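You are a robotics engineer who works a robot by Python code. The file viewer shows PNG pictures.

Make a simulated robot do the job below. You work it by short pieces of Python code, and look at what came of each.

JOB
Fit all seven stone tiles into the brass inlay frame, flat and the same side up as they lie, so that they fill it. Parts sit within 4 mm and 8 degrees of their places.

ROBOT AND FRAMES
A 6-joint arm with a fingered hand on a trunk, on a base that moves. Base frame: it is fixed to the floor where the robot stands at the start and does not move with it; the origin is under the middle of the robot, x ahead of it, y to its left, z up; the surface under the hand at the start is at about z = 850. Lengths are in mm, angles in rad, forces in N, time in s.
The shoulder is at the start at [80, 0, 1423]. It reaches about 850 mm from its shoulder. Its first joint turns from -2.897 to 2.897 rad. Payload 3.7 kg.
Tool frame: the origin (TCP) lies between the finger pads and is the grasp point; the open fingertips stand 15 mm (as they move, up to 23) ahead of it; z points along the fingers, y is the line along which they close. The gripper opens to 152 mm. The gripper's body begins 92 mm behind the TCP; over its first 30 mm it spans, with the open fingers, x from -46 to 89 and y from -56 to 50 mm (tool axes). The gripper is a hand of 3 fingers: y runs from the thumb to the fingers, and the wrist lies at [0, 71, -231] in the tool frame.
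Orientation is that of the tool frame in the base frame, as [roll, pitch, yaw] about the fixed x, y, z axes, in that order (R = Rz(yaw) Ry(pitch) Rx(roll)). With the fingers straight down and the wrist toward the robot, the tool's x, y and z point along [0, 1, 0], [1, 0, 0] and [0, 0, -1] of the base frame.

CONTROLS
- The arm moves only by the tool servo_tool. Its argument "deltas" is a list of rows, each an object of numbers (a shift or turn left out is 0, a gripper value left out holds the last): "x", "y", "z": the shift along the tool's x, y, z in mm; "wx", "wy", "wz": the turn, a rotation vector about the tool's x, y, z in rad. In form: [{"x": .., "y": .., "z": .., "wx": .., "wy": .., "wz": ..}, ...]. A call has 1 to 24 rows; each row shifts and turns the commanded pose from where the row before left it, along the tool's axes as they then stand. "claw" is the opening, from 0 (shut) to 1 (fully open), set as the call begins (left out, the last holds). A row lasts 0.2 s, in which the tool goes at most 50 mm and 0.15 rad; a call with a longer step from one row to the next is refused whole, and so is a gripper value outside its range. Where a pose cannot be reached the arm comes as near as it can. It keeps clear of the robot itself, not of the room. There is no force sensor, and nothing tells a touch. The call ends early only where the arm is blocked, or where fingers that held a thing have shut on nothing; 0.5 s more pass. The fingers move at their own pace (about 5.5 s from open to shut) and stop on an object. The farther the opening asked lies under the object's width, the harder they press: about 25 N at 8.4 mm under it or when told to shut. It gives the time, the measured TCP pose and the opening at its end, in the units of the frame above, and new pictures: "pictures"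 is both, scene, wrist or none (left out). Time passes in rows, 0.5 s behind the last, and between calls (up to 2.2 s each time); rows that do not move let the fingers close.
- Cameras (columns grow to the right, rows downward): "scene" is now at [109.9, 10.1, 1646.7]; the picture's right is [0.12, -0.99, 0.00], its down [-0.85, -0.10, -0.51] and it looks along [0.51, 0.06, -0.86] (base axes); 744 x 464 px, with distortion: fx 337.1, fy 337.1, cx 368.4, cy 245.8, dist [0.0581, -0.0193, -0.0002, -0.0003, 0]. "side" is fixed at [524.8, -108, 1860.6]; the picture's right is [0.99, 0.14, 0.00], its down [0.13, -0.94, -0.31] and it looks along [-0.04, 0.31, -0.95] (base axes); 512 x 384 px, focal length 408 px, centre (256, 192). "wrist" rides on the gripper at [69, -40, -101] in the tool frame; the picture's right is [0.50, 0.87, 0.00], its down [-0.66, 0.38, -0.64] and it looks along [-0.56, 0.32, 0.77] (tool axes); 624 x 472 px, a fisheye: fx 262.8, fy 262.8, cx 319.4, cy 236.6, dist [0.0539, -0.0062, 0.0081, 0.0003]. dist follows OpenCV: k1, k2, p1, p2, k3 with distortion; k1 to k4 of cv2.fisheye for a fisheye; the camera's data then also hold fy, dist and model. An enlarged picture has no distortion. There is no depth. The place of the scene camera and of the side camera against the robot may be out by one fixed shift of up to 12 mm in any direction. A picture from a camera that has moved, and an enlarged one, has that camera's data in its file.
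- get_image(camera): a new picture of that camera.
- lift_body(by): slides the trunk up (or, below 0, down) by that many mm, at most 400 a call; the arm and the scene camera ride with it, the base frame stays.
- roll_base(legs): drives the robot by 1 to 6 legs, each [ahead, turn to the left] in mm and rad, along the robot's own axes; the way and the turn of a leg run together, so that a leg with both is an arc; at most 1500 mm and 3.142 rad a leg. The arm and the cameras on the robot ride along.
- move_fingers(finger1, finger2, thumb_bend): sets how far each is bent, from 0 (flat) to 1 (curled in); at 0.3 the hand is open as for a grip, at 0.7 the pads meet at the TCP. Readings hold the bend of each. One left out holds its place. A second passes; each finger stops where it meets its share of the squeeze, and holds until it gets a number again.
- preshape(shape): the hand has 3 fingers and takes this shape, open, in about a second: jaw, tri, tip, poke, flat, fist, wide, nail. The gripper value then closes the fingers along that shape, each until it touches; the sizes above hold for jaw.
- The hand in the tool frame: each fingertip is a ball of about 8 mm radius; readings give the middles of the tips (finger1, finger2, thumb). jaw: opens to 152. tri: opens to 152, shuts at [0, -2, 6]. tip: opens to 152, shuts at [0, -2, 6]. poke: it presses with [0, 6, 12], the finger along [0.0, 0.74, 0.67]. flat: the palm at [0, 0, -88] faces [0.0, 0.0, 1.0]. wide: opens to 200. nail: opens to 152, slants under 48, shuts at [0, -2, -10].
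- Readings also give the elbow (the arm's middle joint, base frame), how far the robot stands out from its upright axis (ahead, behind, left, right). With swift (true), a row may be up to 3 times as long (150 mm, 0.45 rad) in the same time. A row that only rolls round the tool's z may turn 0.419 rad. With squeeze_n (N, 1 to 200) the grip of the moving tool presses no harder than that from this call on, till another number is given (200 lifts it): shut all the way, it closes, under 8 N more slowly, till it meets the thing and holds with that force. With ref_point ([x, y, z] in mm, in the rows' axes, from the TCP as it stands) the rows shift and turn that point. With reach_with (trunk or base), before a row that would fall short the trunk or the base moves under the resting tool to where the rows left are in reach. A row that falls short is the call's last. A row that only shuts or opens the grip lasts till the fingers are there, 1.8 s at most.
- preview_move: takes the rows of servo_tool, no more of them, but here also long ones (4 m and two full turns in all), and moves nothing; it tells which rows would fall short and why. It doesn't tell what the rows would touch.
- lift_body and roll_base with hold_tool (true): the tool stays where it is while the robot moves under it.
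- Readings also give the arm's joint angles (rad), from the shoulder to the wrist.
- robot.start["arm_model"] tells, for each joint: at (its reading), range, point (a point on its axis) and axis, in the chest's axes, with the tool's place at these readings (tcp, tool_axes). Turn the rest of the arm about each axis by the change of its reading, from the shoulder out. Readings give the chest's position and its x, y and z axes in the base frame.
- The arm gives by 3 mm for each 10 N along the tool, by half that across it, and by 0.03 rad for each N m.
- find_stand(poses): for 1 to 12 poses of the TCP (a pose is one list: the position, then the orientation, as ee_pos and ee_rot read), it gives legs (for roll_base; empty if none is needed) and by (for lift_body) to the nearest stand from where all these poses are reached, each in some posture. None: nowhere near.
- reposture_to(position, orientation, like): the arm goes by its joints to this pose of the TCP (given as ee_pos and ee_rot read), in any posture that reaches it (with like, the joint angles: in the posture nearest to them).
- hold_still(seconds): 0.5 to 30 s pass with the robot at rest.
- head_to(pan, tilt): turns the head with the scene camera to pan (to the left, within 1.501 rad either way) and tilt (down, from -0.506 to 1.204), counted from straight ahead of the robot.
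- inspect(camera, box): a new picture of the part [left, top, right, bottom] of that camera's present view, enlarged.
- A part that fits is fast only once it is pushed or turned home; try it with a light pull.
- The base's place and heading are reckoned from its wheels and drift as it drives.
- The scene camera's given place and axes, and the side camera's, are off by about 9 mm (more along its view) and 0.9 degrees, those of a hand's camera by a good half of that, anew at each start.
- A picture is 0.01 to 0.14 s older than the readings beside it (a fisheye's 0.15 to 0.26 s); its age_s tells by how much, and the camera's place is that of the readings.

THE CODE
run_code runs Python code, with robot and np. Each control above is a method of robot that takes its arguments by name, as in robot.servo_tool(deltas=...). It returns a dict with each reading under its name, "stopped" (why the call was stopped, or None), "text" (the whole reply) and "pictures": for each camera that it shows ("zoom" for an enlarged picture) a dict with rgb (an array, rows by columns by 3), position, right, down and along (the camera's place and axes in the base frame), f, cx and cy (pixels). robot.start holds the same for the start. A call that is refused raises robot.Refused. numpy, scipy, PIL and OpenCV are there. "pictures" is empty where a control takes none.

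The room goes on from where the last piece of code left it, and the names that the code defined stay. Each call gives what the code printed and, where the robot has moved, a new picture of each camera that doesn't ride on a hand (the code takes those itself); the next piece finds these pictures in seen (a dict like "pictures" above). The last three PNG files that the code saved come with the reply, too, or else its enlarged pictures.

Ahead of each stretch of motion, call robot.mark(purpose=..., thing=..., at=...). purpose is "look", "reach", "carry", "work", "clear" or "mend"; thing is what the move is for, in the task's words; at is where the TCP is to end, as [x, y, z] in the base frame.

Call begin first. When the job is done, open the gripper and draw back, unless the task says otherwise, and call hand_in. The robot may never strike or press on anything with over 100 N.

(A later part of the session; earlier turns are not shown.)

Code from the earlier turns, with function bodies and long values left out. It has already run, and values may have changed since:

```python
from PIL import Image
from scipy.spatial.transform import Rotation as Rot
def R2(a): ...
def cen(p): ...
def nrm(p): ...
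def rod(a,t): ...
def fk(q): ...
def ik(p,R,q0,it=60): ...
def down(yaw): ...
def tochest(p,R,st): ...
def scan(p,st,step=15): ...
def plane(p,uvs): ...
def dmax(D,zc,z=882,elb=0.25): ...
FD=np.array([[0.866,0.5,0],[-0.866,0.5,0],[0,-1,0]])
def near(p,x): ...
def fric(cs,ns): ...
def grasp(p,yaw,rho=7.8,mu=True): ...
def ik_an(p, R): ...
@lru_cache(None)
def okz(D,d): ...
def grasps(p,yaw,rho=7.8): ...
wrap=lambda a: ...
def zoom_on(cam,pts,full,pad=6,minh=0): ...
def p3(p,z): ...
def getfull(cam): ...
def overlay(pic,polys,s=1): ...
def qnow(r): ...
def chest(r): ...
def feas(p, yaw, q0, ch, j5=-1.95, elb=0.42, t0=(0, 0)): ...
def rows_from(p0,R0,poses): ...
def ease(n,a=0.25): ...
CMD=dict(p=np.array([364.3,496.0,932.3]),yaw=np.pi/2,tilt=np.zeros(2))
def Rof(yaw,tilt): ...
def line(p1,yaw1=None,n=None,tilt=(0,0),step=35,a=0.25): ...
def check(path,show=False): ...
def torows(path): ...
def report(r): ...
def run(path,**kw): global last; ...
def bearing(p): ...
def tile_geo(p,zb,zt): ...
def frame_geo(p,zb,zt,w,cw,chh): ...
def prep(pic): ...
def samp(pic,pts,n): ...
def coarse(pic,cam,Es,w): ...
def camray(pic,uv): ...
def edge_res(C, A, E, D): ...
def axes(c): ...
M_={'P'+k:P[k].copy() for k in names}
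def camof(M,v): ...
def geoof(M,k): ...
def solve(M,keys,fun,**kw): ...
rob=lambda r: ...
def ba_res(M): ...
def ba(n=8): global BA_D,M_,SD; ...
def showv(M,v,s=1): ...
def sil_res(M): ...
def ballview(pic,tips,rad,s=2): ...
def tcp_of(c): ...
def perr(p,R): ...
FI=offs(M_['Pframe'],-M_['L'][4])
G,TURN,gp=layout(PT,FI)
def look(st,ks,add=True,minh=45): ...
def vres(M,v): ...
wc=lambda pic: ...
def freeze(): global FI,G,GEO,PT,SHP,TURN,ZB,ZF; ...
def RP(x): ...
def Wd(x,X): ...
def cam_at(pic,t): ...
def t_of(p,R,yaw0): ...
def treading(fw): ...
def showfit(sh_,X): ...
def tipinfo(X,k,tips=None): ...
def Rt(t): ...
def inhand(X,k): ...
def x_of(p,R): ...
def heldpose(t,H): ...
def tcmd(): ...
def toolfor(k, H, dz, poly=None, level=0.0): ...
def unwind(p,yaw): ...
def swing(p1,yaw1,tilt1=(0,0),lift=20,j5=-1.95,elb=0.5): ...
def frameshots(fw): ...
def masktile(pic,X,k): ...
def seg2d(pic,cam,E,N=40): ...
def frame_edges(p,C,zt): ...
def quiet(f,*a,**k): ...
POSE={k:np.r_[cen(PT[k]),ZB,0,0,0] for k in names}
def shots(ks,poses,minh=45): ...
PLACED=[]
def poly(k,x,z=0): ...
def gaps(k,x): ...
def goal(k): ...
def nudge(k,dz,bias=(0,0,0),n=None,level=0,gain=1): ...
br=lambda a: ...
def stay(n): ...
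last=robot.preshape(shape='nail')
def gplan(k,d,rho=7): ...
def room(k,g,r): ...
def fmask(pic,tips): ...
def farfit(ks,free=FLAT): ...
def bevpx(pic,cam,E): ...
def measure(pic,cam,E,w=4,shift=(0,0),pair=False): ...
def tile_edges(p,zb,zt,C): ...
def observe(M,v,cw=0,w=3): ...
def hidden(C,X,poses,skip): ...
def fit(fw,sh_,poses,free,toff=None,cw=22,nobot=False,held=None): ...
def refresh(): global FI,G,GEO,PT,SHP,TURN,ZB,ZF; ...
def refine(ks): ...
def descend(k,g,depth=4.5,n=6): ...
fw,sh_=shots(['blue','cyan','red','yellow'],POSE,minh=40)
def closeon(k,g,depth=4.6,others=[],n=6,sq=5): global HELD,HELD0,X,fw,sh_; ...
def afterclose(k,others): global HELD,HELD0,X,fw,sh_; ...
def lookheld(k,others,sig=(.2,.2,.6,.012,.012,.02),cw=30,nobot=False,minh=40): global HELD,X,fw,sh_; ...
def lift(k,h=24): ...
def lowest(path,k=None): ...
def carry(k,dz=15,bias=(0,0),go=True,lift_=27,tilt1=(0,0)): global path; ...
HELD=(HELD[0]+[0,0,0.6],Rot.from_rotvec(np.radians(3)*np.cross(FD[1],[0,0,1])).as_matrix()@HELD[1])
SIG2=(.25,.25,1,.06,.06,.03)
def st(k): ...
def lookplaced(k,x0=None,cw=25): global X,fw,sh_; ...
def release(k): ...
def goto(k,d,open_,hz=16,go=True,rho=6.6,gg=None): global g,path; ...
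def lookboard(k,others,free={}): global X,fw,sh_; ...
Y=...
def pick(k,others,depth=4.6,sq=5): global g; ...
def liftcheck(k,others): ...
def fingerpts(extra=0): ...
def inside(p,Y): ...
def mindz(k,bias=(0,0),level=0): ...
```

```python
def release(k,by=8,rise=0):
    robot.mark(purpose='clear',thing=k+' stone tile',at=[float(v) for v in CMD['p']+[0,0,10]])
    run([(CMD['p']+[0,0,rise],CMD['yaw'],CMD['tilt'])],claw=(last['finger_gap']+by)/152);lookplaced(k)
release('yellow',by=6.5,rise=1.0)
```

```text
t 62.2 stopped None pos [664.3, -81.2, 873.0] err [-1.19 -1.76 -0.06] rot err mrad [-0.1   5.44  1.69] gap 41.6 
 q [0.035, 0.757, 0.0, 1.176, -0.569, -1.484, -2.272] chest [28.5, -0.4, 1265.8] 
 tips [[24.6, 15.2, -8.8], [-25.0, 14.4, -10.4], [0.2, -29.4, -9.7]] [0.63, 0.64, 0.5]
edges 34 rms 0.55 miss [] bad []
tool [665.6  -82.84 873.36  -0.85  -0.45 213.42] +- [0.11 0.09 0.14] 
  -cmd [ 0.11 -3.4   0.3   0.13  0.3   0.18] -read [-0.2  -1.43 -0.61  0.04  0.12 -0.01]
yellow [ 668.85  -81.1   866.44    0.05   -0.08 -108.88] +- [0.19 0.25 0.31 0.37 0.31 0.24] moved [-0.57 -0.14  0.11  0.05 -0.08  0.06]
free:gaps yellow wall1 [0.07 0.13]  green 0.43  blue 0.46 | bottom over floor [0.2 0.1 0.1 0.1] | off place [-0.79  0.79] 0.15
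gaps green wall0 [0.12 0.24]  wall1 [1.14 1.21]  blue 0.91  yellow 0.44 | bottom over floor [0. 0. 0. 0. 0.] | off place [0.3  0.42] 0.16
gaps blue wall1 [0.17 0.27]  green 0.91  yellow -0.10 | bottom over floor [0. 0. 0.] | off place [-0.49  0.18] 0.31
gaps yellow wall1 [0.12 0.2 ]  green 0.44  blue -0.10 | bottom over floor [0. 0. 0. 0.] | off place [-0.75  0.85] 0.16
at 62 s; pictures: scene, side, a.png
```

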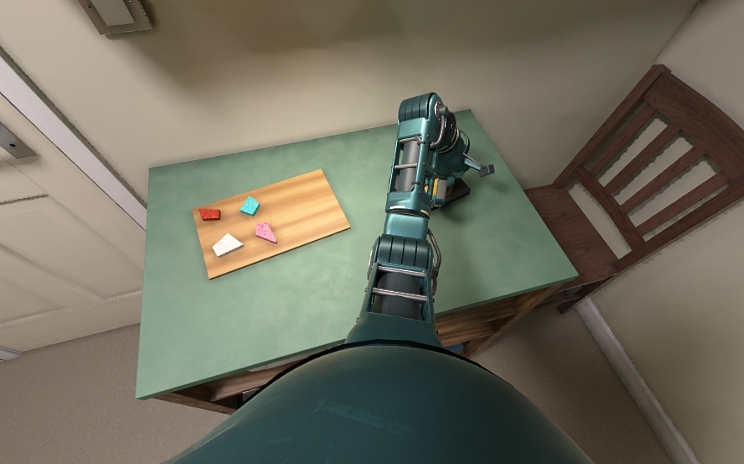

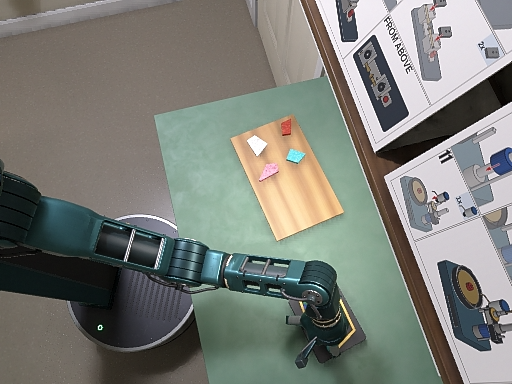

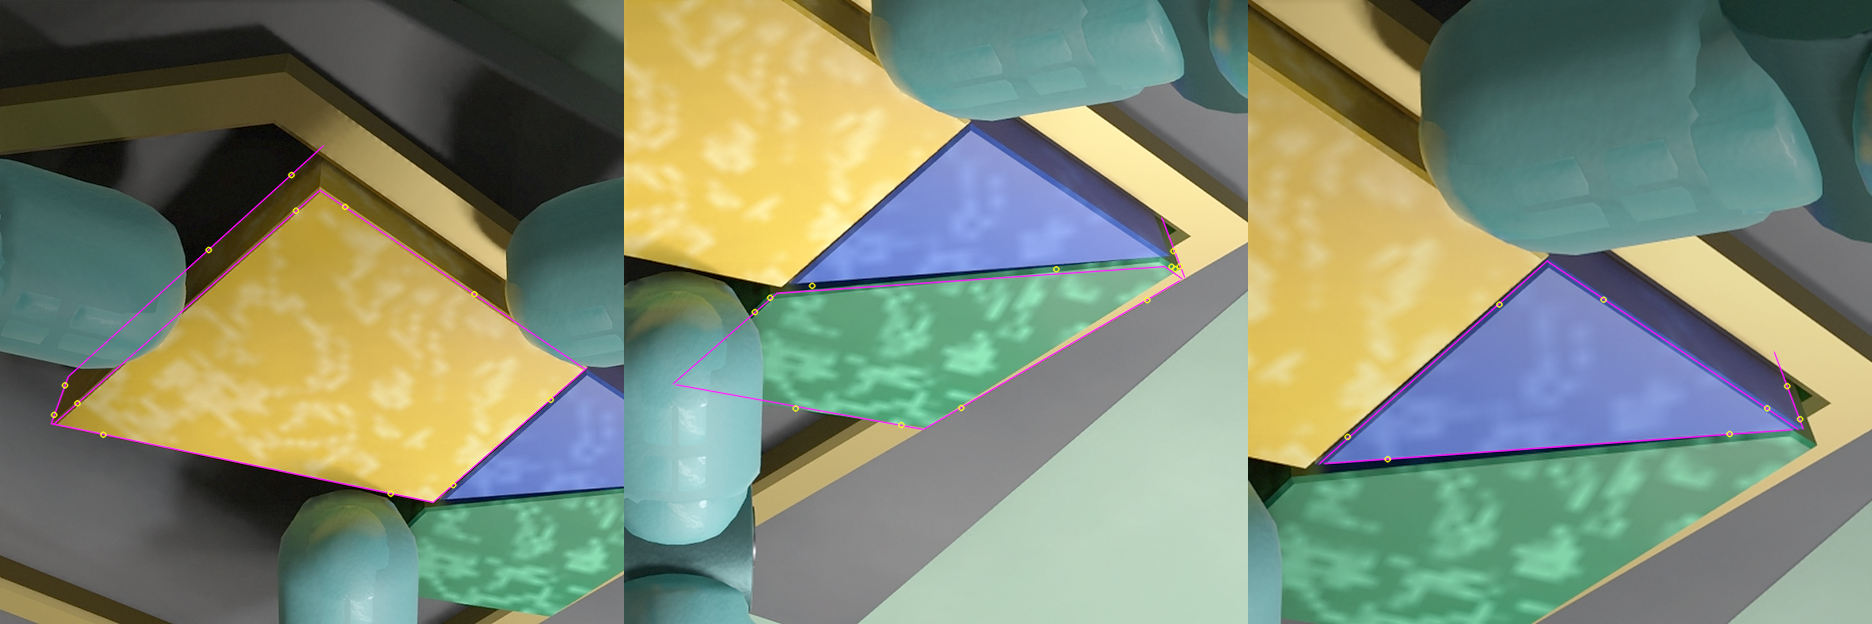

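```python
for k,d in(('red',-60),('red',-57),('white',37),('cyan',-48),('cyan',-52),('pink',40)):
    g_=gplan(k,d,rho=6.6);c=R2(TURN[k])@(g_['c']-POSE[k][:2])+cen(G[k]);print(k,d,g_['edges'],g_['corner'],g_['off'],'mu %.2f r %.1f'%(g_['mu'],g_['r']));room(k,g_,g_['r']+5)
    for zc in(1266,1230,1210,1195,1180):
        s=''
        for p,y in((np.r_[g_['c'],864],g_['yaw']),(np.r_[c,873],g_['yaw']+TURN[k]),(np.r_[c,888],g_['yaw']+TURN[k])):
            q,e=ik_an(p-[27.3,0,zc],down(y));s+=' | e %.1f elb %.2f j5 %.2f j6 %.2f ez %.0f'%(e,q[2],q[4],q[5],fk(q)[2][2][2]+zc)
        print('  ',zc,s)
```

```text
red -60 [1, 0, 3] [13.76 15.32 14.  ] [-31.59  21.32  21.48] mu 0.18 r 22.0
room at r=27: [(np.float64(47.7), 'white'), (np.float64(93.4), 'white'), (np.float64(58.6), 'cyan')] own [np.float64(10.9), np.float64(11.3), np.float64(11.3)]
   1266  | e 0.0 elb 0.75 j5 -1.41 j6 -1.97 ez 1096 | e 3.4 elb 0.19 j5 -1.54 j6 1.36 ez 1181 | e 0.0 elb 0.37 j5 -1.63 j6 1.43 ez 1164
   1230  | e 0.0 elb 0.86 j5 -1.51 j6 -2.04 ez 1064 | e 0.0 elb 0.52 j5 -1.73 j6 1.51 ez 1117 | e 0.0 elb 0.58 j5 -1.77 j6 1.55 ez 1116
   1210  | e 0.0 elb 0.91 j5 -1.56 j6 -2.08 ez 1048 | e 0.0 elb 0.60 j5 -1.79 j6 1.56 ez 1096 | e 0.0 elb 0.64 j5 -1.82 j6 1.60 ez 1098
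   1195  | e 0.0 elb 0.93 j5 -1.60 j6 -2.10 ez 1037 | e 0.0 elb 0.64 j5 -1.82 j6 1.60 ez 1083 | e 0.0 elb 0.68 j5 -1.86 j6 1.63 ez 1087
   1180  | e 0.0 elb 0.96 j5 -1.63 j6 -2.13 ez 1027 | e 0.0 elb 0.68 j5 -1.86 j6 1.63 ez 1072 | e 0.0 elb 0.70 j5 -1.89 j6 1.66 ez 1076
red -57 [1, 0, 3] [12.   13.45 14.25] [-34.59  18.32  18.48] mu 0.16 r 22.1
room at r=27: [(np.float64(46.3), 'white'), (np.float64(91.6), 'white'), (np.float64(59.1), 'cyan')] own [np.float64(10.7), np.float64(11.3), np.float64(11.3)]
   1266  | e 0.0 elb 0.80 j5 -1.40 j6 -2.03 ez 1089 | e 8.1 elb 0.04 j5 -1.50 j6 1.26 ez 1204 | e 4.2 elb 0.19 j5 -1.59 j6 1.33 ez 1190
   1230  | e 0.0 elb 0.90 j5 -1.50 j6 -2.10 ez 1058 | e 0.0 elb 0.38 j5 -1.70 j6 1.42 ez 1137 | e 0.0 elb 0.48 j5 -1.76 j6 1.48 ez 1131
   1210  | e 0.0 elb 0.95 j5 -1.55 j6 -2.13 ez 1042 | e 0.0 elb 0.50 j5 -1.78 j6 1.49 ez 1110 | e 0.0 elb 0.56 j5 -1.82 j6 1.53 ez 1110
   1195  | e 0.0 elb 0.97 j5 -1.58 j6 -2.16 ez 1032 | e 0.0 elb 0.56 j5 -1.82 j6 1.53 ez 1095 | e 0.0 elb 0.60 j5 -1.86 j6 1.56 ez 1098
   1180  | e 0.0 elb 1.00 j5 -1.62 j6 -2.18 ez 1022 | e 0.0 elb 0.60 j5 -1.86 j6 1.56 ez 1083 | e 0.0 elb 0.63 j5 -1.89 j6 1.59 ez 1087
white 37 [2, 1, 3] [23.03 18.2  14.02] [  9.43  17.49 -19.65] mu 0.08 r 26.5
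room at r=32: [(np.float64(33.1), 'pink'), (np.float64(72.5), 'pink'), (np.float64(58.1), 'red')] own [np.float64(11.5), np.float64(11.4), np.float64(11.3)]
   1266  | e 0.0 elb 1.59 j5 -1.57 j6 2.52 ez 989 | e 0.0 elb 1.09 j5 -1.22 j6 -2.84 ez 1054 | e 0.0 elb 1.12 j5 -1.27 j6 -2.85 ez 1057
   1230  | e 0.0 elb 1.65 j5 -1.66 j6 2.57 ez 963 | e 0.0 elb 1.16 j5 -1.33 j6 -2.86 ez 1027 | e 0.0 elb 1.19 j5 -1.37 j6 -2.87 ez 1032
   1210  | e 0.0 elb 1.68 j5 -1.72 j6 2.60 ez 949 | e 0.0 elb 1.20 j5 -1.38 j6 -2.88 ez 1013 | e 0.0 elb 1.22 j5 -1.42 j6 -2.88 ez 1019
   1195  | e 0.0 elb 1.70 j5 -1.76 j6 2.62 ez 940 | e 0.0 elb 1.22 j5 -1.42 j6 -2.88 ez 1004 | e 0.0 elb 1.23 j5 -1.46 j6 -2.89 ez 1010
   1180  | e 0.0 elb 1.71 j5 -1.79 j6 2.64 ez 931 | e 0.0 elb 1.23 j5 -1.46 j6 -2.89 ez 995 | e 0.0 elb 1.25 j5 -1.49 j6 -2.90 ez 1001
cyan -48 [1, 3, 2] [ 4.88  4.53 14.82] [ 31.95 -30.1  -18.47] mu 0.30 r 26.3
room at r=31: [(np.float64(23.4), 'pink'), (np.float64(35.9), 'red'), (np.float64(77.7), 'pink')] own [np.float64(10.8), np.float64(10.9), np.float64(11.3)]
   1266  | e 0.0 elb 1.14 j5 -1.46 j6 -2.26 ez 1044 | e 6.4 elb 0.03 j5 -1.05 j6 1.75 ez 1213 | e 1.2 elb 0.28 j5 -1.21 j6 1.88 ez 1177
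   1230  | e 0.0 elb 1.21 j5 -1.55 j6 -2.32 ez 1016 | e 0.0 elb 0.45 j5 -1.31 j6 1.97 ez 1127 | e 0.0 elb 0.53 j5 -1.37 j6 2.01 ez 1124
   1210  | e 0.0 elb 1.24 j5 -1.60 j6 -2.35 ez 1002 | e 0.0 elb 0.55 j5 -1.38 j6 2.02 ez 1104 | e 0.0 elb 0.60 j5 -1.43 j6 2.05 ez 1105
   1195  | e 0.0 elb 1.27 j5 -1.63 j6 -2.37 ez 992 | e 0.0 elb 0.60 j5 -1.43 j6 2.05 ez 1090 | e 0.0 elb 0.64 j5 -1.46 j6 2.08 ez 1093
   1180  | e 0.0 elb 1.28 j5 -1.66 j6 -2.39 ez 983 | e 0.0 elb 0.64 j5 -1.46 j6 2.08 ez 1078 | e 0.0 elb 0.67 j5 -1.50 j6 2.10 ez 1082
cyan -52 [1, 3, 2] [ 2.26  5.11 15.35] [ 35.95 -26.1  -14.47] mu 0.26 r 26.5
room at r=31: [(np.float64(20.9), 'pink'), (np.float64(36.2), 'red'), (np.float64(75.2), 'pink')] own [np.float64(10.7), np.float64(11.1), np.float64(11.4)]
   1266  | e 0.0 elb 1.12 j5 -1.49 j6 -2.20 ez 1046 | e 1.3 elb 0.19 j5 -1.10 j6 1.89 ez 1181 | e 0.0 elb 0.42 j5 -1.23 j6 2.00 ez 1156
   1230  | e 0.0 elb 1.19 j5 -1.58 j6 -2.26 ez 1019 | e 0.0 elb 0.55 j5 -1.31 j6 2.06 ez 1113 | e 0.0 elb 0.61 j5 -1.36 j6 2.09 ez 1113
   1210  | e 0.0 elb 1.23 j5 -1.62 j6 -2.29 ez 1005 | e 0.0 elb 0.62 j5 -1.38 j6 2.10 ez 1093 | e 0.0 elb 0.67 j5 -1.42 j6 2.13 ez 1095
   1195  | e 0.0 elb 1.25 j5 -1.66 j6 -2.31 ez 995 | e 0.0 elb 0.67 j5 -1.42 j6 2.13 ez 1080 | e 0.0 elb 0.70 j5 -1.45 j6 2.16 ez 1084
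   1180  | e 0.0 elb 1.26 j5 -1.69 j6 -2.33 ez 985 | e 0.0 elb 0.70 j5 -1.45 j6 2.16 ez 1069 | e 0.0 elb 0.72 j5 -1.49 j6 2.18 ez 1074
pink 40 [3, 1, 0] [13.75 19.84  8.57] [ -7.04 -30.44  30.46] mu 0.00 r 23.7
room at r=29: [(np.float64(56.9), 'cyan'), (np.float64(38.5), 'white'), (np.float64(32.5), 'cyan')] own [np.float64(11.6), np.float64(10.9), np.float64(10.9)]
   1266  | e 0.0 elb 1.62 j5 -1.60 j6 2.49 ez 985 | e 0.0 elb 0.97 j5 -1.23 j6 2.57 ez 1070 | e 0.0 elb 1.01 j5 -1.28 j6 2.59 ez 1073
   1230  | e 0.0 elb 1.69 j5 -1.70 j6 2.55 ez 959 | e 0.0 elb 1.05 j5 -1.34 j6 2.61 ez 1042 | e 0.0 elb 1.08 j5 -1.38 j6 2.63 ez 1046
   1210  | e 0.0 elb 1.71 j5 -1.75 j6 2.57 ez 946 | e 0.0 elb 1.09 j5 -1.39 j6 2.63 ez 1028 | e 0.0 elb 1.11 j5 -1.42 j6 2.65 ez 1033
   1195  | e 0.0 elb 1.73 j5 -1.79 j6 2.59 ez 936 | e 0.0 elb 1.11 j5 -1.42 j6 2.65 ez 1018 | e 0.0 elb 1.13 j5 -1.46 j6 2.66 ez 1023
   1180  | e 0.0 elb 1.75 j5 -1.82 j6 2.61 ez 928 | e 0.0 elb 1.13 j5 -1.46 j6 2.66 ez 1008 | e 0.0 elb 1.14 j5 -1.49 j6 2.67 ez 1015
at 62 s; pictures: none, as the robot has not moved
```

```python
if goto('red',-60.5,38,hz=62):
    z0=last['chest position'][2];last=robot.lift_body(by=-46);CMD['p']=CMD['p']+[0,0,-46];report(last)
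    lookboard('red',['cyan','pink','white'])
    Y,im=farfit(PLACED,np.array([1,1,.3,.001,.001,.05]));Image.fromarray(im).save('far.png')
```

```text
{'c': array([530.38, 416.69]), 'r': np.float64(22.008565628236628), 'edges': [1, 0, 3], 'corner': array([14.05, 15.63, 13.96]), 'off': array([-31.09,  21.82,  21.98]), 'mu': 0.19921875}
room at r=27: [(np.float64(47.7), 'white'), (np.float64(93.9), 'white'), (np.float64(58.5), 'cyan')] own [np.float64(11.0), np.float64(11.4), np.float64(11.4)]
rows 15
min [  -0.89    0.76    0.9    -0.65   -1.7    -2.28    0.   1042.23 1105.11  876.06    0.  ] 
max [   0.03    1.      1.24   -0.57   -1.49   -2.08    0.02 1109.5  1167.81  937.08    1.23]
lowest [874. 881. 884. 893. 902. 907. 911. 915. 919. 922. 926. 930. 933. 935. 935. 931. 928.]
every row is in reach
t 66.0 stopped None pos [530.2, 418.7, 930.9] err [0.02 0.01 0.71] rot err mrad [-5.25 -0.13  0.18] gap 36.8 
 q [-0.89, 0.998, 0.0, 0.899, -0.639, -1.583, -2.08] chest [28.5, 0.3, 1265.7] 
 tips [[24.4, 14.1, -9.9], [-23.8, 13.6, -10.1], [0.3, -26.9, -9.2]] [0.65, 0.65, 0.51]
t 67.1 stopped None pos [531.0, 418.4, 885.4] err [ 0.82 -0.29  1.21] rot err mrad [-3.05  0.27  0.18] gap 36.8 
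 q [-0.888, 0.998, 0.0, 0.899, -0.637, -1.583, -2.08] chest [28.3, 0.1, 1220.6] 
 tips [[24.4, 14.1, -9.9], [-23.8, 13.6, -10.1], [0.3, -26.9, -9.2]] [0.65, 0.65, 0.51]
edges 17 rms 0.48 miss [] bad []
tool [530.14 417.4  885.21  -0.14   0.09 253.7 ] +- [0.06 0.07 0.11] 
  -cmd [-0.04 -1.29  1.02 -0.14  0.09 -0.03] -read [-2.83 -0.17 -0.66 -0.05  0.11  0.06]
TCP under top -16.72 centre off [-0.24  0.71]
gaps green wall0 [0.02 1.07]  wall1 [0.63 0.65]  blue 0.19  yellow 0.61 | bottom over floor [-0. -0. -0.  0. -0.] | off place [0.18 0.27] 1.66
gaps blue wall1 [0.29 0.55]  green 0.82  yellow -0.40 | bottom over floor [-0.2 -0.2 -0.2] | off place [-0.17  0.06] 0.6
gaps yellow wall1 [0.13 0.29]  green 0.28  blue -0.26 | bottom over floor [-0.1 -0.1 -0.1 -0.1] | off place [-0.79  1.06] 0.29
at 67 s; pictures: scene, side, a.png
```

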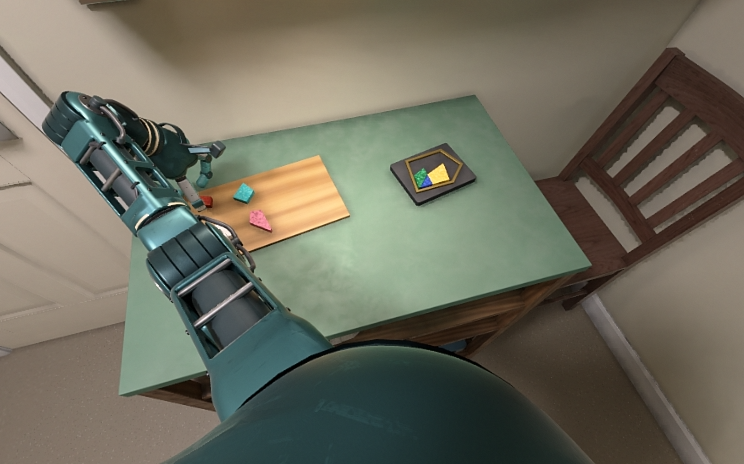

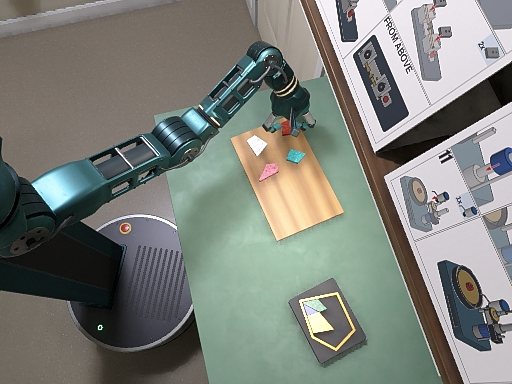

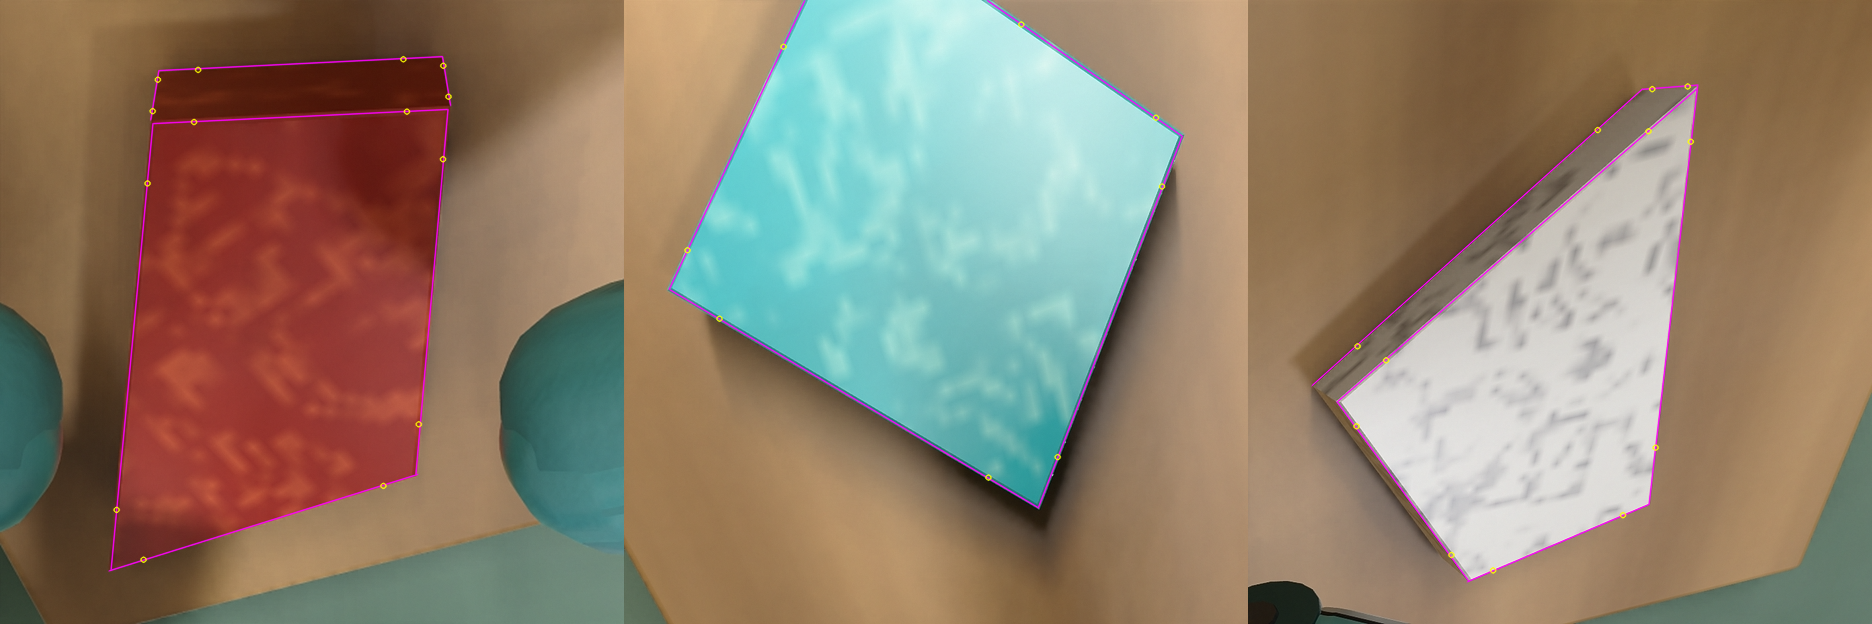

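View /workdir/runs/start0/far.png

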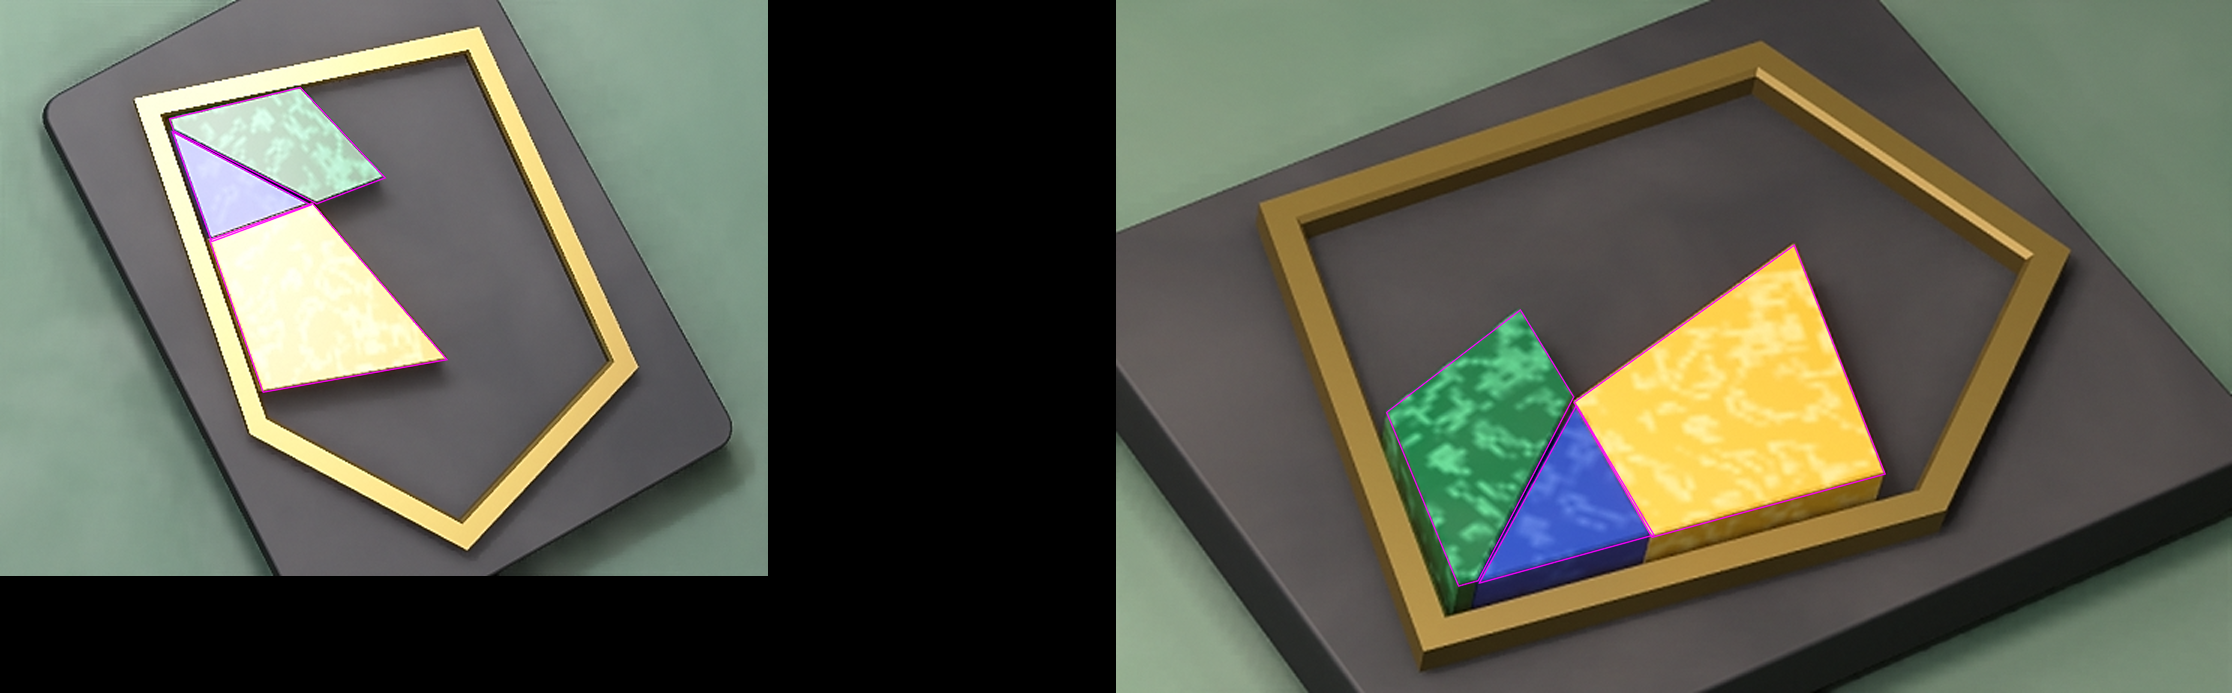

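```python
def takefar(Y):
    for j in PLACED: POSE[j]=np.r_[Y[j][:2],ZF,0,0,Y[j][5]]
takefar(Y)
pick('red',['cyan','white'],depth=4.7)
```

```text
move [  0.24  -0.71 -21.42   0.14  -0.09   0.03]
t 68.2 stopped None pos [530.8, 418.5, 862.0] err [ 0.38  0.52 -0.77] rot err mrad [-5.54  1.9  -0.34] gap 36.8 
 q [-0.89, 0.983, 0.0, 0.848, -0.637, -1.532, -2.04] chest [28.5, 0.2, 1220.6] 
 tips [[24.4, 14.1, -9.9], [-23.8, 13.6, -10.1], [0.3, -26.9, -9.2]] [0.65, 0.65, 0.51]
edges 17 rms 0.42 miss [] bad []
tool [530.07 417.56 865.78  -0.24   0.15 253.66] +- [0.05 0.05 0.09] 
  -cmd [-0.35 -0.43  3.   -0.39  0.24 -0.09] -read [-1.76 -1.08 -0.18 -0.12  0.08  0.11]
TCP under top 2.72 centre off [-0.31  0.87]
t 69.5 stopped None pos [531.0, 417.5, 861.0] err [0.27 0.38 0.21] rot err mrad [-3.05  0.27 -0.34] gap 27.7 
 q [-0.888, 0.977, 0.0, 0.852, -0.637, -1.529, -2.04] chest [28.4, 0.2, 1220.6] 
 tips [[18.4, 10.6, -10.2], [-17.9, 10.5, -9.4], [-0.6, -22.6, -9.8]] [0.69, 0.7, 0.54]
edges 17 rms 0.37 miss [] bad []
tool [530.07 416.49 861.7   -0.22   0.1  253.66] +- [0.09 0.05 0.17] 
  -cmd [-0.65 -0.63  0.9  -0.22  0.1  -0.09] -read [-1.35  0.17  0.33 -0.02  0.03  0.1 ]
red [533.   412.82 858.47   0.07   0.03  -0.31] +- [0.12 0.17 0.11 0.23 0.25 0.19] moved [ 0.56 -0.7  -0.02  0.07  0.03 -0.31]
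  tip: edge 1 rho 6.62 corner 15.1 h 13.51  to top edge 7.49
  tip: edge 0 rho 6.46 corner 14.5 h 12.52  to top edge 6.93
  tip: edge 3 rho 6.58 corner 15.0 h 13.02  to top edge 7.24
TCP under top 6.798225330945797
in hand [ 2.68 -3.84  3.23]
at 70 s; pictures: scene, side, a.png
```

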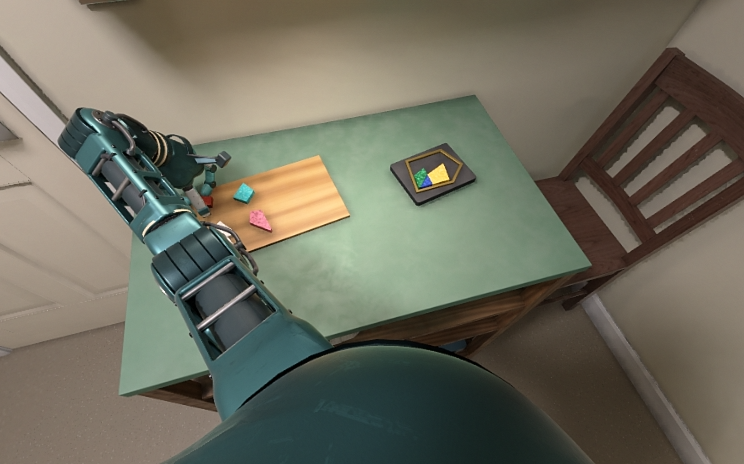

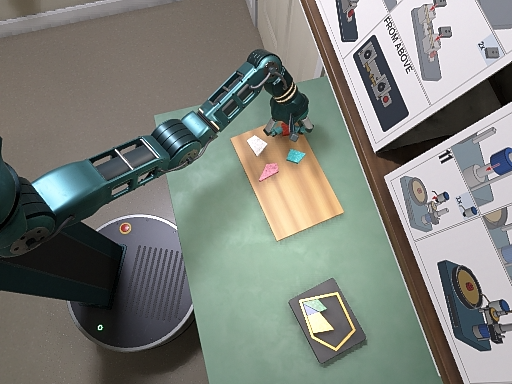

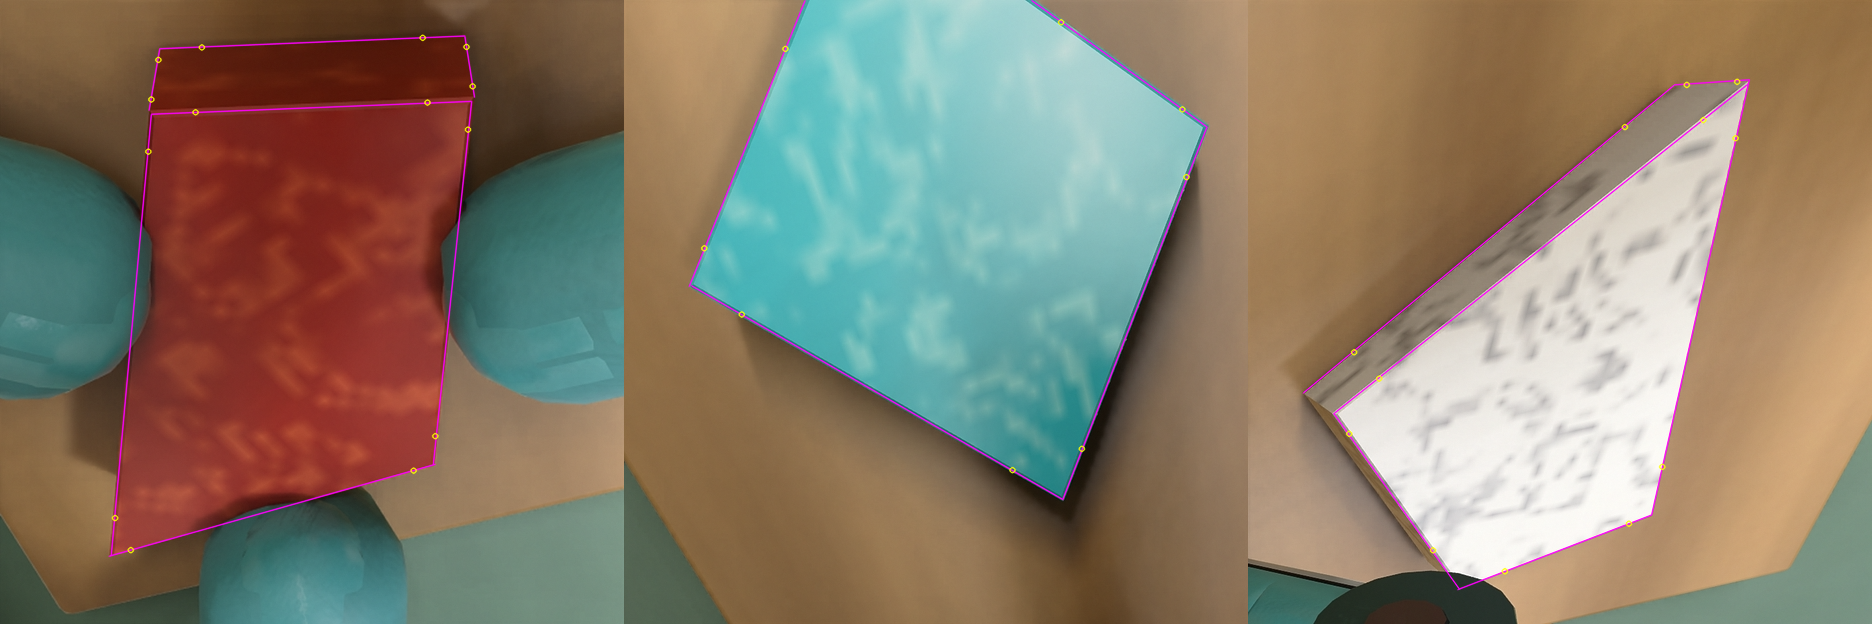

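```python
_nudge=nudge;_descend=descend
def nudge(*a,**k): p=_nudge(*a,**k);return p+p[-1:]
def descend(*a,**k): p=_descend(*a,**k);return p+p[-1:]
if liftcheck('red',['cyan','white']) and carry('red',dz=17,bias=(1.0,0.5),lift_=32):
    lookheld('red',PLACED+['frame'],sig=SIG2);st('red');mindz('red')
    Image.fromarray(fw['rgb']).save('b.png')
```

```text
t 70.6 stopped None pos [530.8, 415.9, 883.4] err [ 0.07 -1.22 -1.39] rot err mrad [-3.05  0.27 -0.34] gap 27.7 
 q [-0.887, 0.99, 0.0, 0.915, -0.635, -1.588, -2.086] chest [28.6, 0.2, 1220.6] 
 tips [[18.4, 10.6, -10.2], [-17.9, 10.5, -9.4], [-0.6, -22.6, -9.8]] [0.69, 0.7, 0.54]
edges 17 rms 0.41 miss [] bad []
tool [530.18 415.31 882.96  -0.15   0.02 253.69] +- [0.11 0.07 0.25] 
  -cmd [-0.54 -1.81 -1.83 -0.15  0.02 -0.07] -read [-0.96 -1.06 -2.86  0.04  0.1   0.01]
red [533.12 411.72 879.45  -0.05   0.58  -0.47] +- [0.15 0.19 0.33 0.34 0.48 0.21] moved [-1.26  0.21 -3.15 -0.14  0.74 -0.18]
in hand [ 2.61 -3.83  3.51] change since grip [-0.07  0.01  0.28] [-0.56  0.35  0.19]
rows 34
min [  -0.88    1.      0.5    -0.71   -1.95   -2.06    0.   1066.26 1116.93  886.34    0.  ] 
max [   0.17    1.24    0.9     0.71   -1.6     1.57    0.02 1143.88 1154.09  917.35   28.11]
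lowest [883. 891. 900. 905. 909. 910. 911. 911. 910. 909. 908. 906. 905. 903. 902. 902. 901. 900. 899. 899. 900. 901. 902. 904. 905. 905. 904. 903. 901. 898. 894.
 888. 883. 881.]
depth max 736.0 xy [(534, 414), (577, 350), (627, 278), (683, 223), (722, 177), (738, 131), (731, 80), (709, 23), (690, -27)]
every row is in reach
t 78.4 stopped None pos [689.2, -29.9, 887.1] err [0.9  0.39 0.76] rot err mrad [ 5.56 -1.18 -0.59] gap 27.0 
 q [0.173, 1.136, 0.0, 0.599, 0.714, -1.787, 1.571] chest [28.6, 0.1, 1220.6] 
 tips [[19.0, 11.7, -8.8], [-17.9, 10.5, -9.4], [-0.6, -22.6, -9.8]] [0.69, 0.7, 0.54]
edges 32 rms 0.41 miss [] bad []
tool [692.18 -30.1  887.99  -0.18  -0.05  -1.34] +- [0.08 0.06 0.13] 
  -cmd [ 3.89  0.19  1.65 -0.18 -0.05  0.46] -read [ 3.13 -0.22 -0.31 -0.41 -0.18  0.47]
red [694.92 -26.24 884.02   0.73   0.56 104.16] +- [0.19 0.14 0.27 0.46 0.34 0.22] moved [ 2.86  1.08 -0.78  1.06  0.47  0.11]
in hand [ 2.65 -3.93  3.96] change since grip [-0.03 -0.09  0.73] [ 0.9  -0.34  0.56]
green shift [-0.32 -0.21] -0.52
blue shift [-0.68  0.53] 0.19
yellow shift [-0.13 -0.33] -0.09
gaps red wall0 [-0.86 -0.83]  wall4 [-4.79 -4.72] | bottom over floor [18.  17.5 17.4 17.8] | off place [4.4 3. ] 0.09
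gaps green wall0 [0.19 0.91]  wall1 [0.38 0.39]  blue 0.03  yellow 0.35 | bottom over floor [0. 0. 0. 0. 0.] | off place [-0.14  0.05] 1.14
gaps blue wall1 [-0.14  0.21]  green 0.03  yellow 0.39 | bottom over floor [0. 0. 0.] | off place [-0.85  0.59] 0.79
gaps yellow wall1 [-0.09  0.01]  green 0.35  blue 0.39 | bottom over floor [0. 0. 0. 0.] | off place [-0.92  0.73] 0.2
TCP over tops 11.66
least height of the tile, by finger [-4.96  6.04  0.09]
at 78 s; pictures: scene, side, a.png, b.png
```

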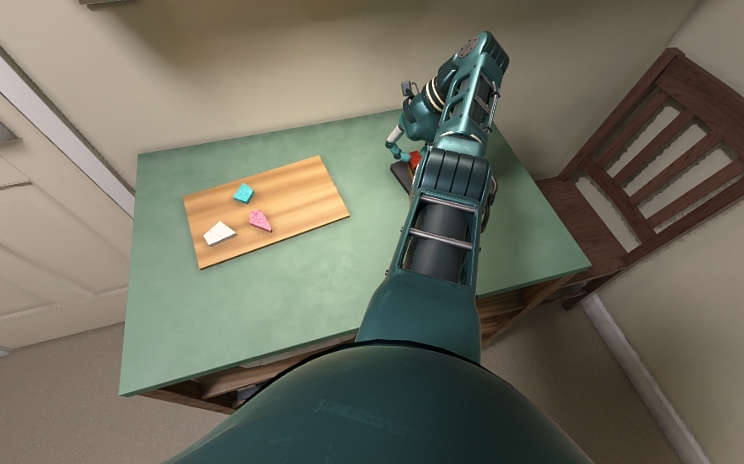

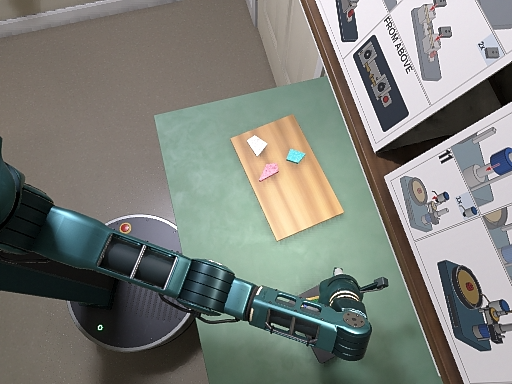

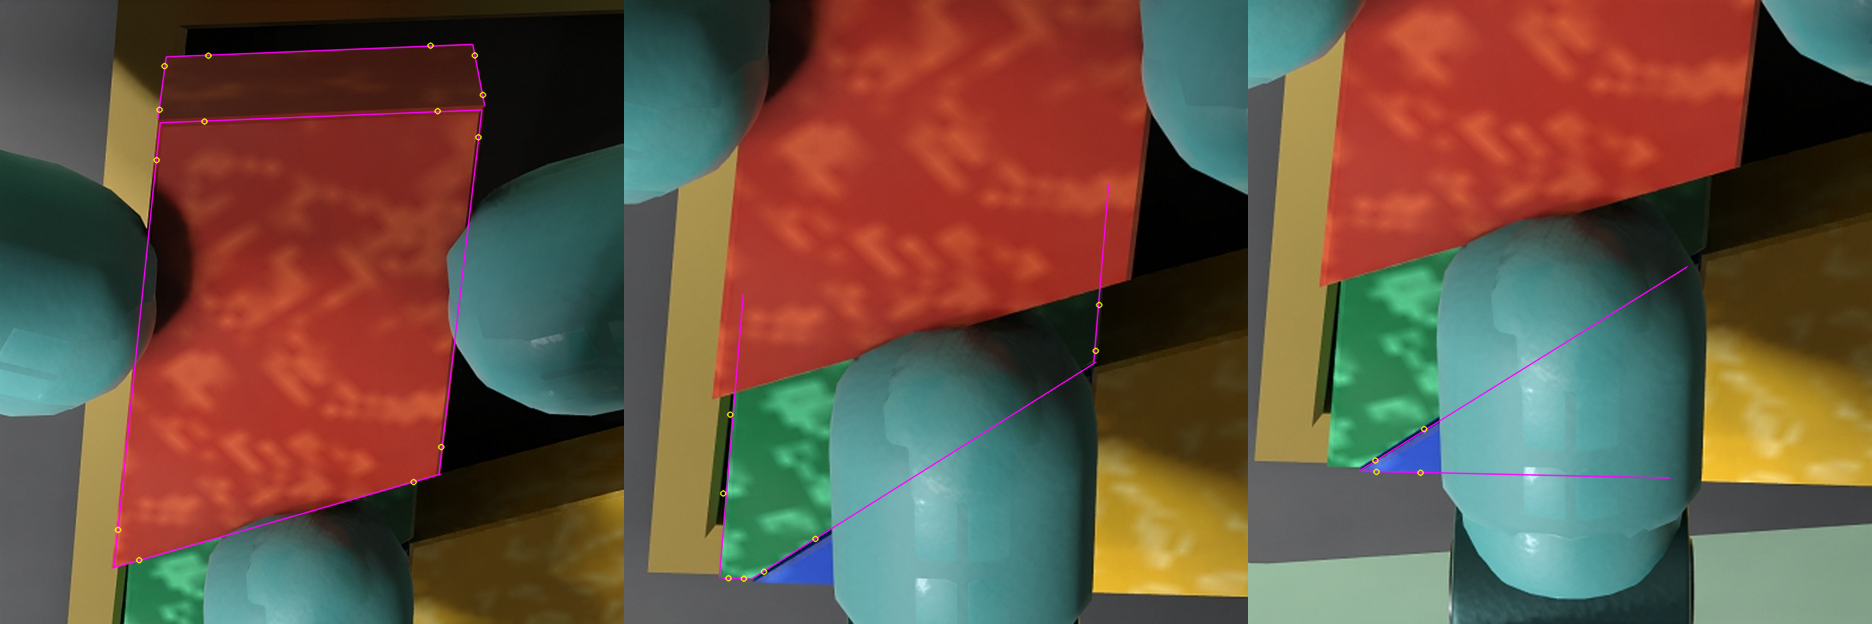

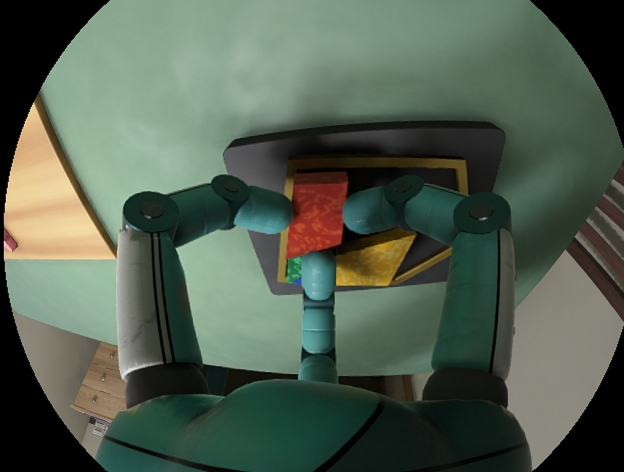

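```python
run(nudge('red',8,bias=(1.8,1.5,0)));lookheld('red',PLACED+['frame'],sig=SIG2);st('red');mindz('red')
```

```text
move [-2.61 -1.5  -9.7 ] -0.09 [-0. -0.]
t 79.5 stopped None pos [687.6, -32.2, 875.9] err [ 1.91 -0.41 -0.74] rot err mrad [ 1.59 -0.05  5.02] gap 26.9 
 q [0.176, 1.115, 0.0, 0.609, 0.71, -1.782, 1.557] chest [28.6, 0.0, 1220.6] 
 tips [[19.0, 11.7, -8.8], [-17.9, 10.5, -9.4], [-0.6, -22.6, -9.8]] [0.69, 0.7, 0.54]
edges 31 rms 0.29 miss [] bad []
tool [689.52 -32.28 879.33   0.15  -0.03  -1.73] +- [0.07 0.06 0.13] 
  -cmd [ 3.83 -0.49  2.69  0.15 -0.03  0.17] -read [ 2.96  1.03  1.56 -0.03 -0.02 -0.  ]
red [692.29 -28.34 875.49   0.84   0.72 103.6 ] +- [0.19 0.15 0.28 0.49 0.37 0.28] moved [ 2.67  2.3   1.66 -0.24  0.12 -0.18]
in hand [ 2.65 -4.01  3.86] change since grip [-0.03 -0.17  0.63] [ 0.68 -0.48  0.73]
green shift [0.09 0.12] 0.02
blue shift [0.05 0.2 ] 0.04
gaps red wall0 [-0.01  0.4 ]  wall4 [-1.53 -1.23]  green 1.73 | bottom over floor [9.6 9.  8.8 9.2] | off place [1.77 0.91] -0.46
gaps green wall0 [0.1  0.84]  wall1 [0.51 0.52]  blue -0.03  yellow 0.42 | bottom over floor [0. 0. 0. 0. 0.] | off place [-0.05  0.18] 1.16
gaps blue wall1 [-0.02  0.35]  green -0.03  yellow 0.52 | bottom over floor [0. 0. 0.] | off place [-0.8   0.79] 0.83
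gaps yellow wall1 [-0.    0.09]  green 0.42  blue 0.52 | bottom over floor [0. 0. 0. 0.] | off place [-0.85  0.8 ] 0.2
TCP over tops 3.01
least height of the tile, by finger [-4.86  6.14  0.19]
at 80 s; pictures: scene, side, a.png
```

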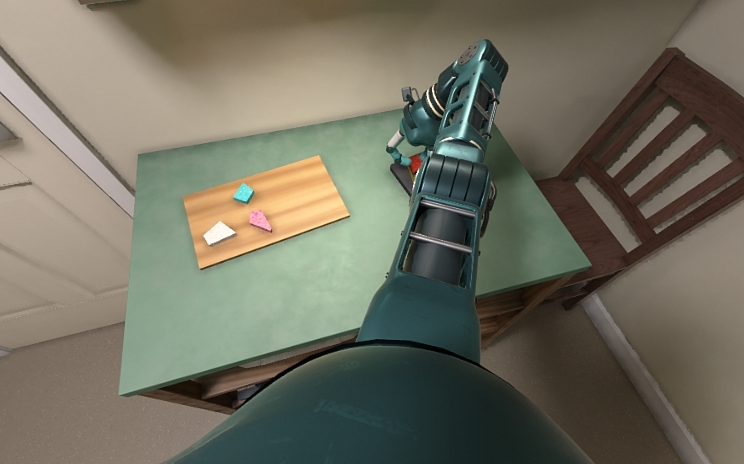

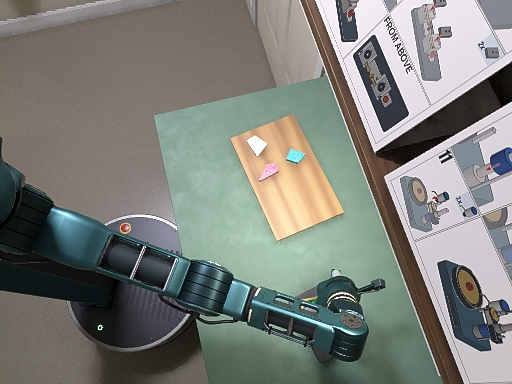

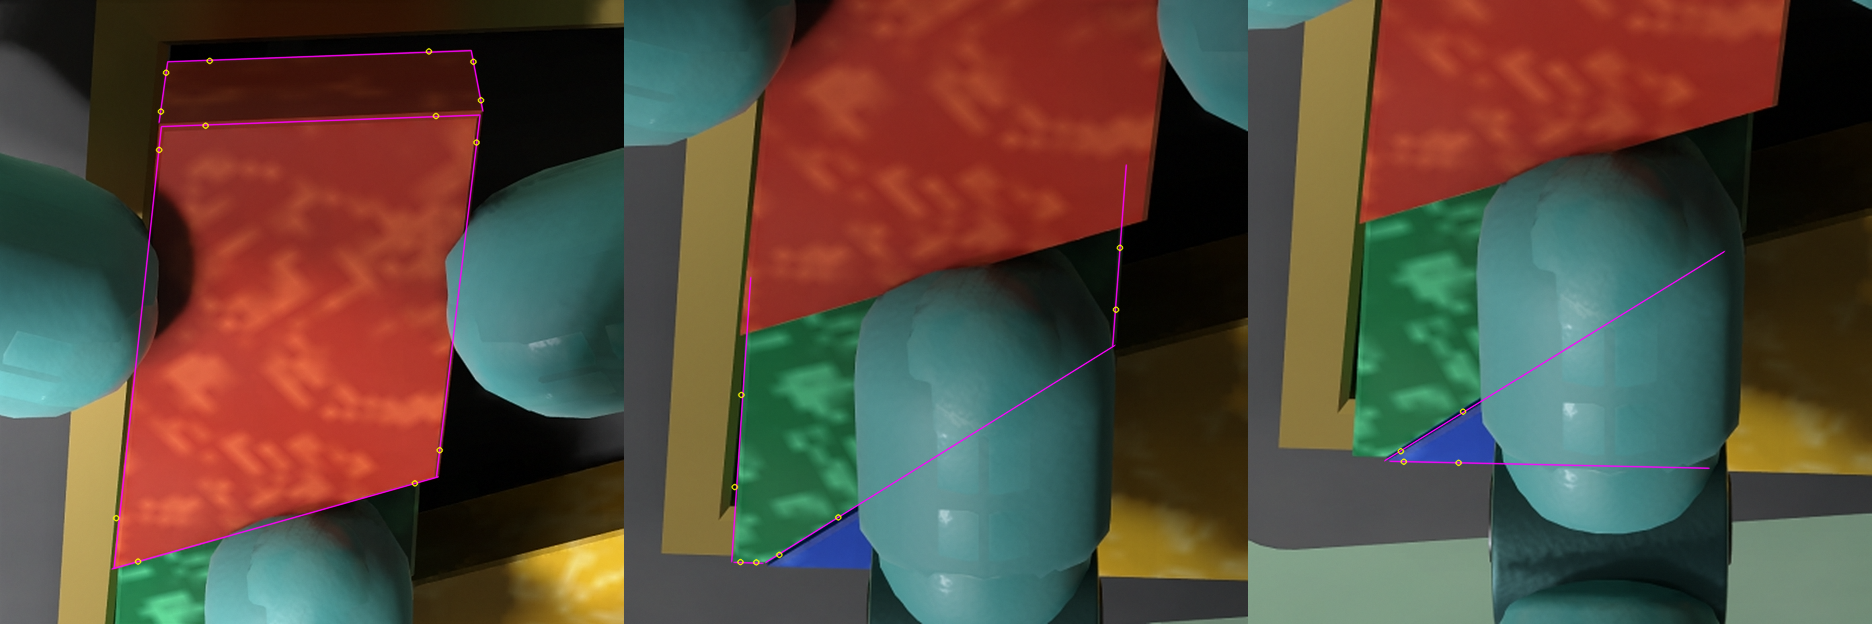

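```python
run(nudge('red',6.6,bias=(0.15,0.2,0)));lookheld('red',PLACED+['frame'],sig=SIG2);st('red')
```

```text
move [-1.59 -0.73 -2.56] 0.46 [-0. -0.]
t 80.3 stopped None pos [684.9, -33.7, 874.7] err [ 0.8  -1.18  0.62] rot err mrad [ 3.54 -2.08  2.94] gap 27.1 
 q [0.18, 1.108, 0.0, 0.616, 0.71, -1.789, 1.55] chest [28.5, 0.0, 1220.6] 
 tips [[19.6, 11.3, -10.0], [-18.5, 9.9, -10.8], [-0.6, -22.6, -9.8]] [0.69, 0.7, 0.54]
edges 31 rms 0.28 miss [] bad []
tool [687.58 -33.84 876.49   0.09  -0.14  -1.65] +- [0.07 0.05 0.13] 
  -cmd [ 3.48 -1.32  2.41  0.09 -0.14 -0.22] -read [ 2.09 -0.2   0.08 -0.07 -0.15 -0.36]
red [690.37 -29.93 872.42  -1.06  -1.01 103.5 ] +- [0.18 0.13 0.27 0.47 0.34 0.22] moved [ 1.84  0.95 -0.15 -1.92 -1.78 -0.53]
in hand [ 2.66 -3.98  4.09] change since grip [-0.02 -0.14  0.86] [-1.11  1.21  0.9 ]
blue shift [-0.21  0.33] -0.14
gaps red wall0 [0.79 1.28]  wall4 [0.93 1.27]  green -0.09 | bottom over floor [5.5 6.3 6.6 6. ] | off place [-0.15 -0.68] -0.56
gaps green wall0 [0.24 0.33]  wall1 [0.71 0.79]  blue -0.43  yellow 0.10 | bottom over floor [0. 0. 0. 0. 0.] | off place [-0.11  0.11] -0.16
gaps blue wall0 [ 3.12 28.3 ]  wall1 [-0.02  0.28]  green -0.43  yellow 1.01 | bottom over floor [0. 0. 0.] | off place [-1.02  1.12] 0.69
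gaps yellow wall1 [-0.05  0.06]  green 0.10  blue 1.01 | bottom over floor [0. 0. 0. 0.] | off place [-0.86  0.72] 0.21
TCP over tops 0.16
at 80 s; pictures: scene, side, a.png
```

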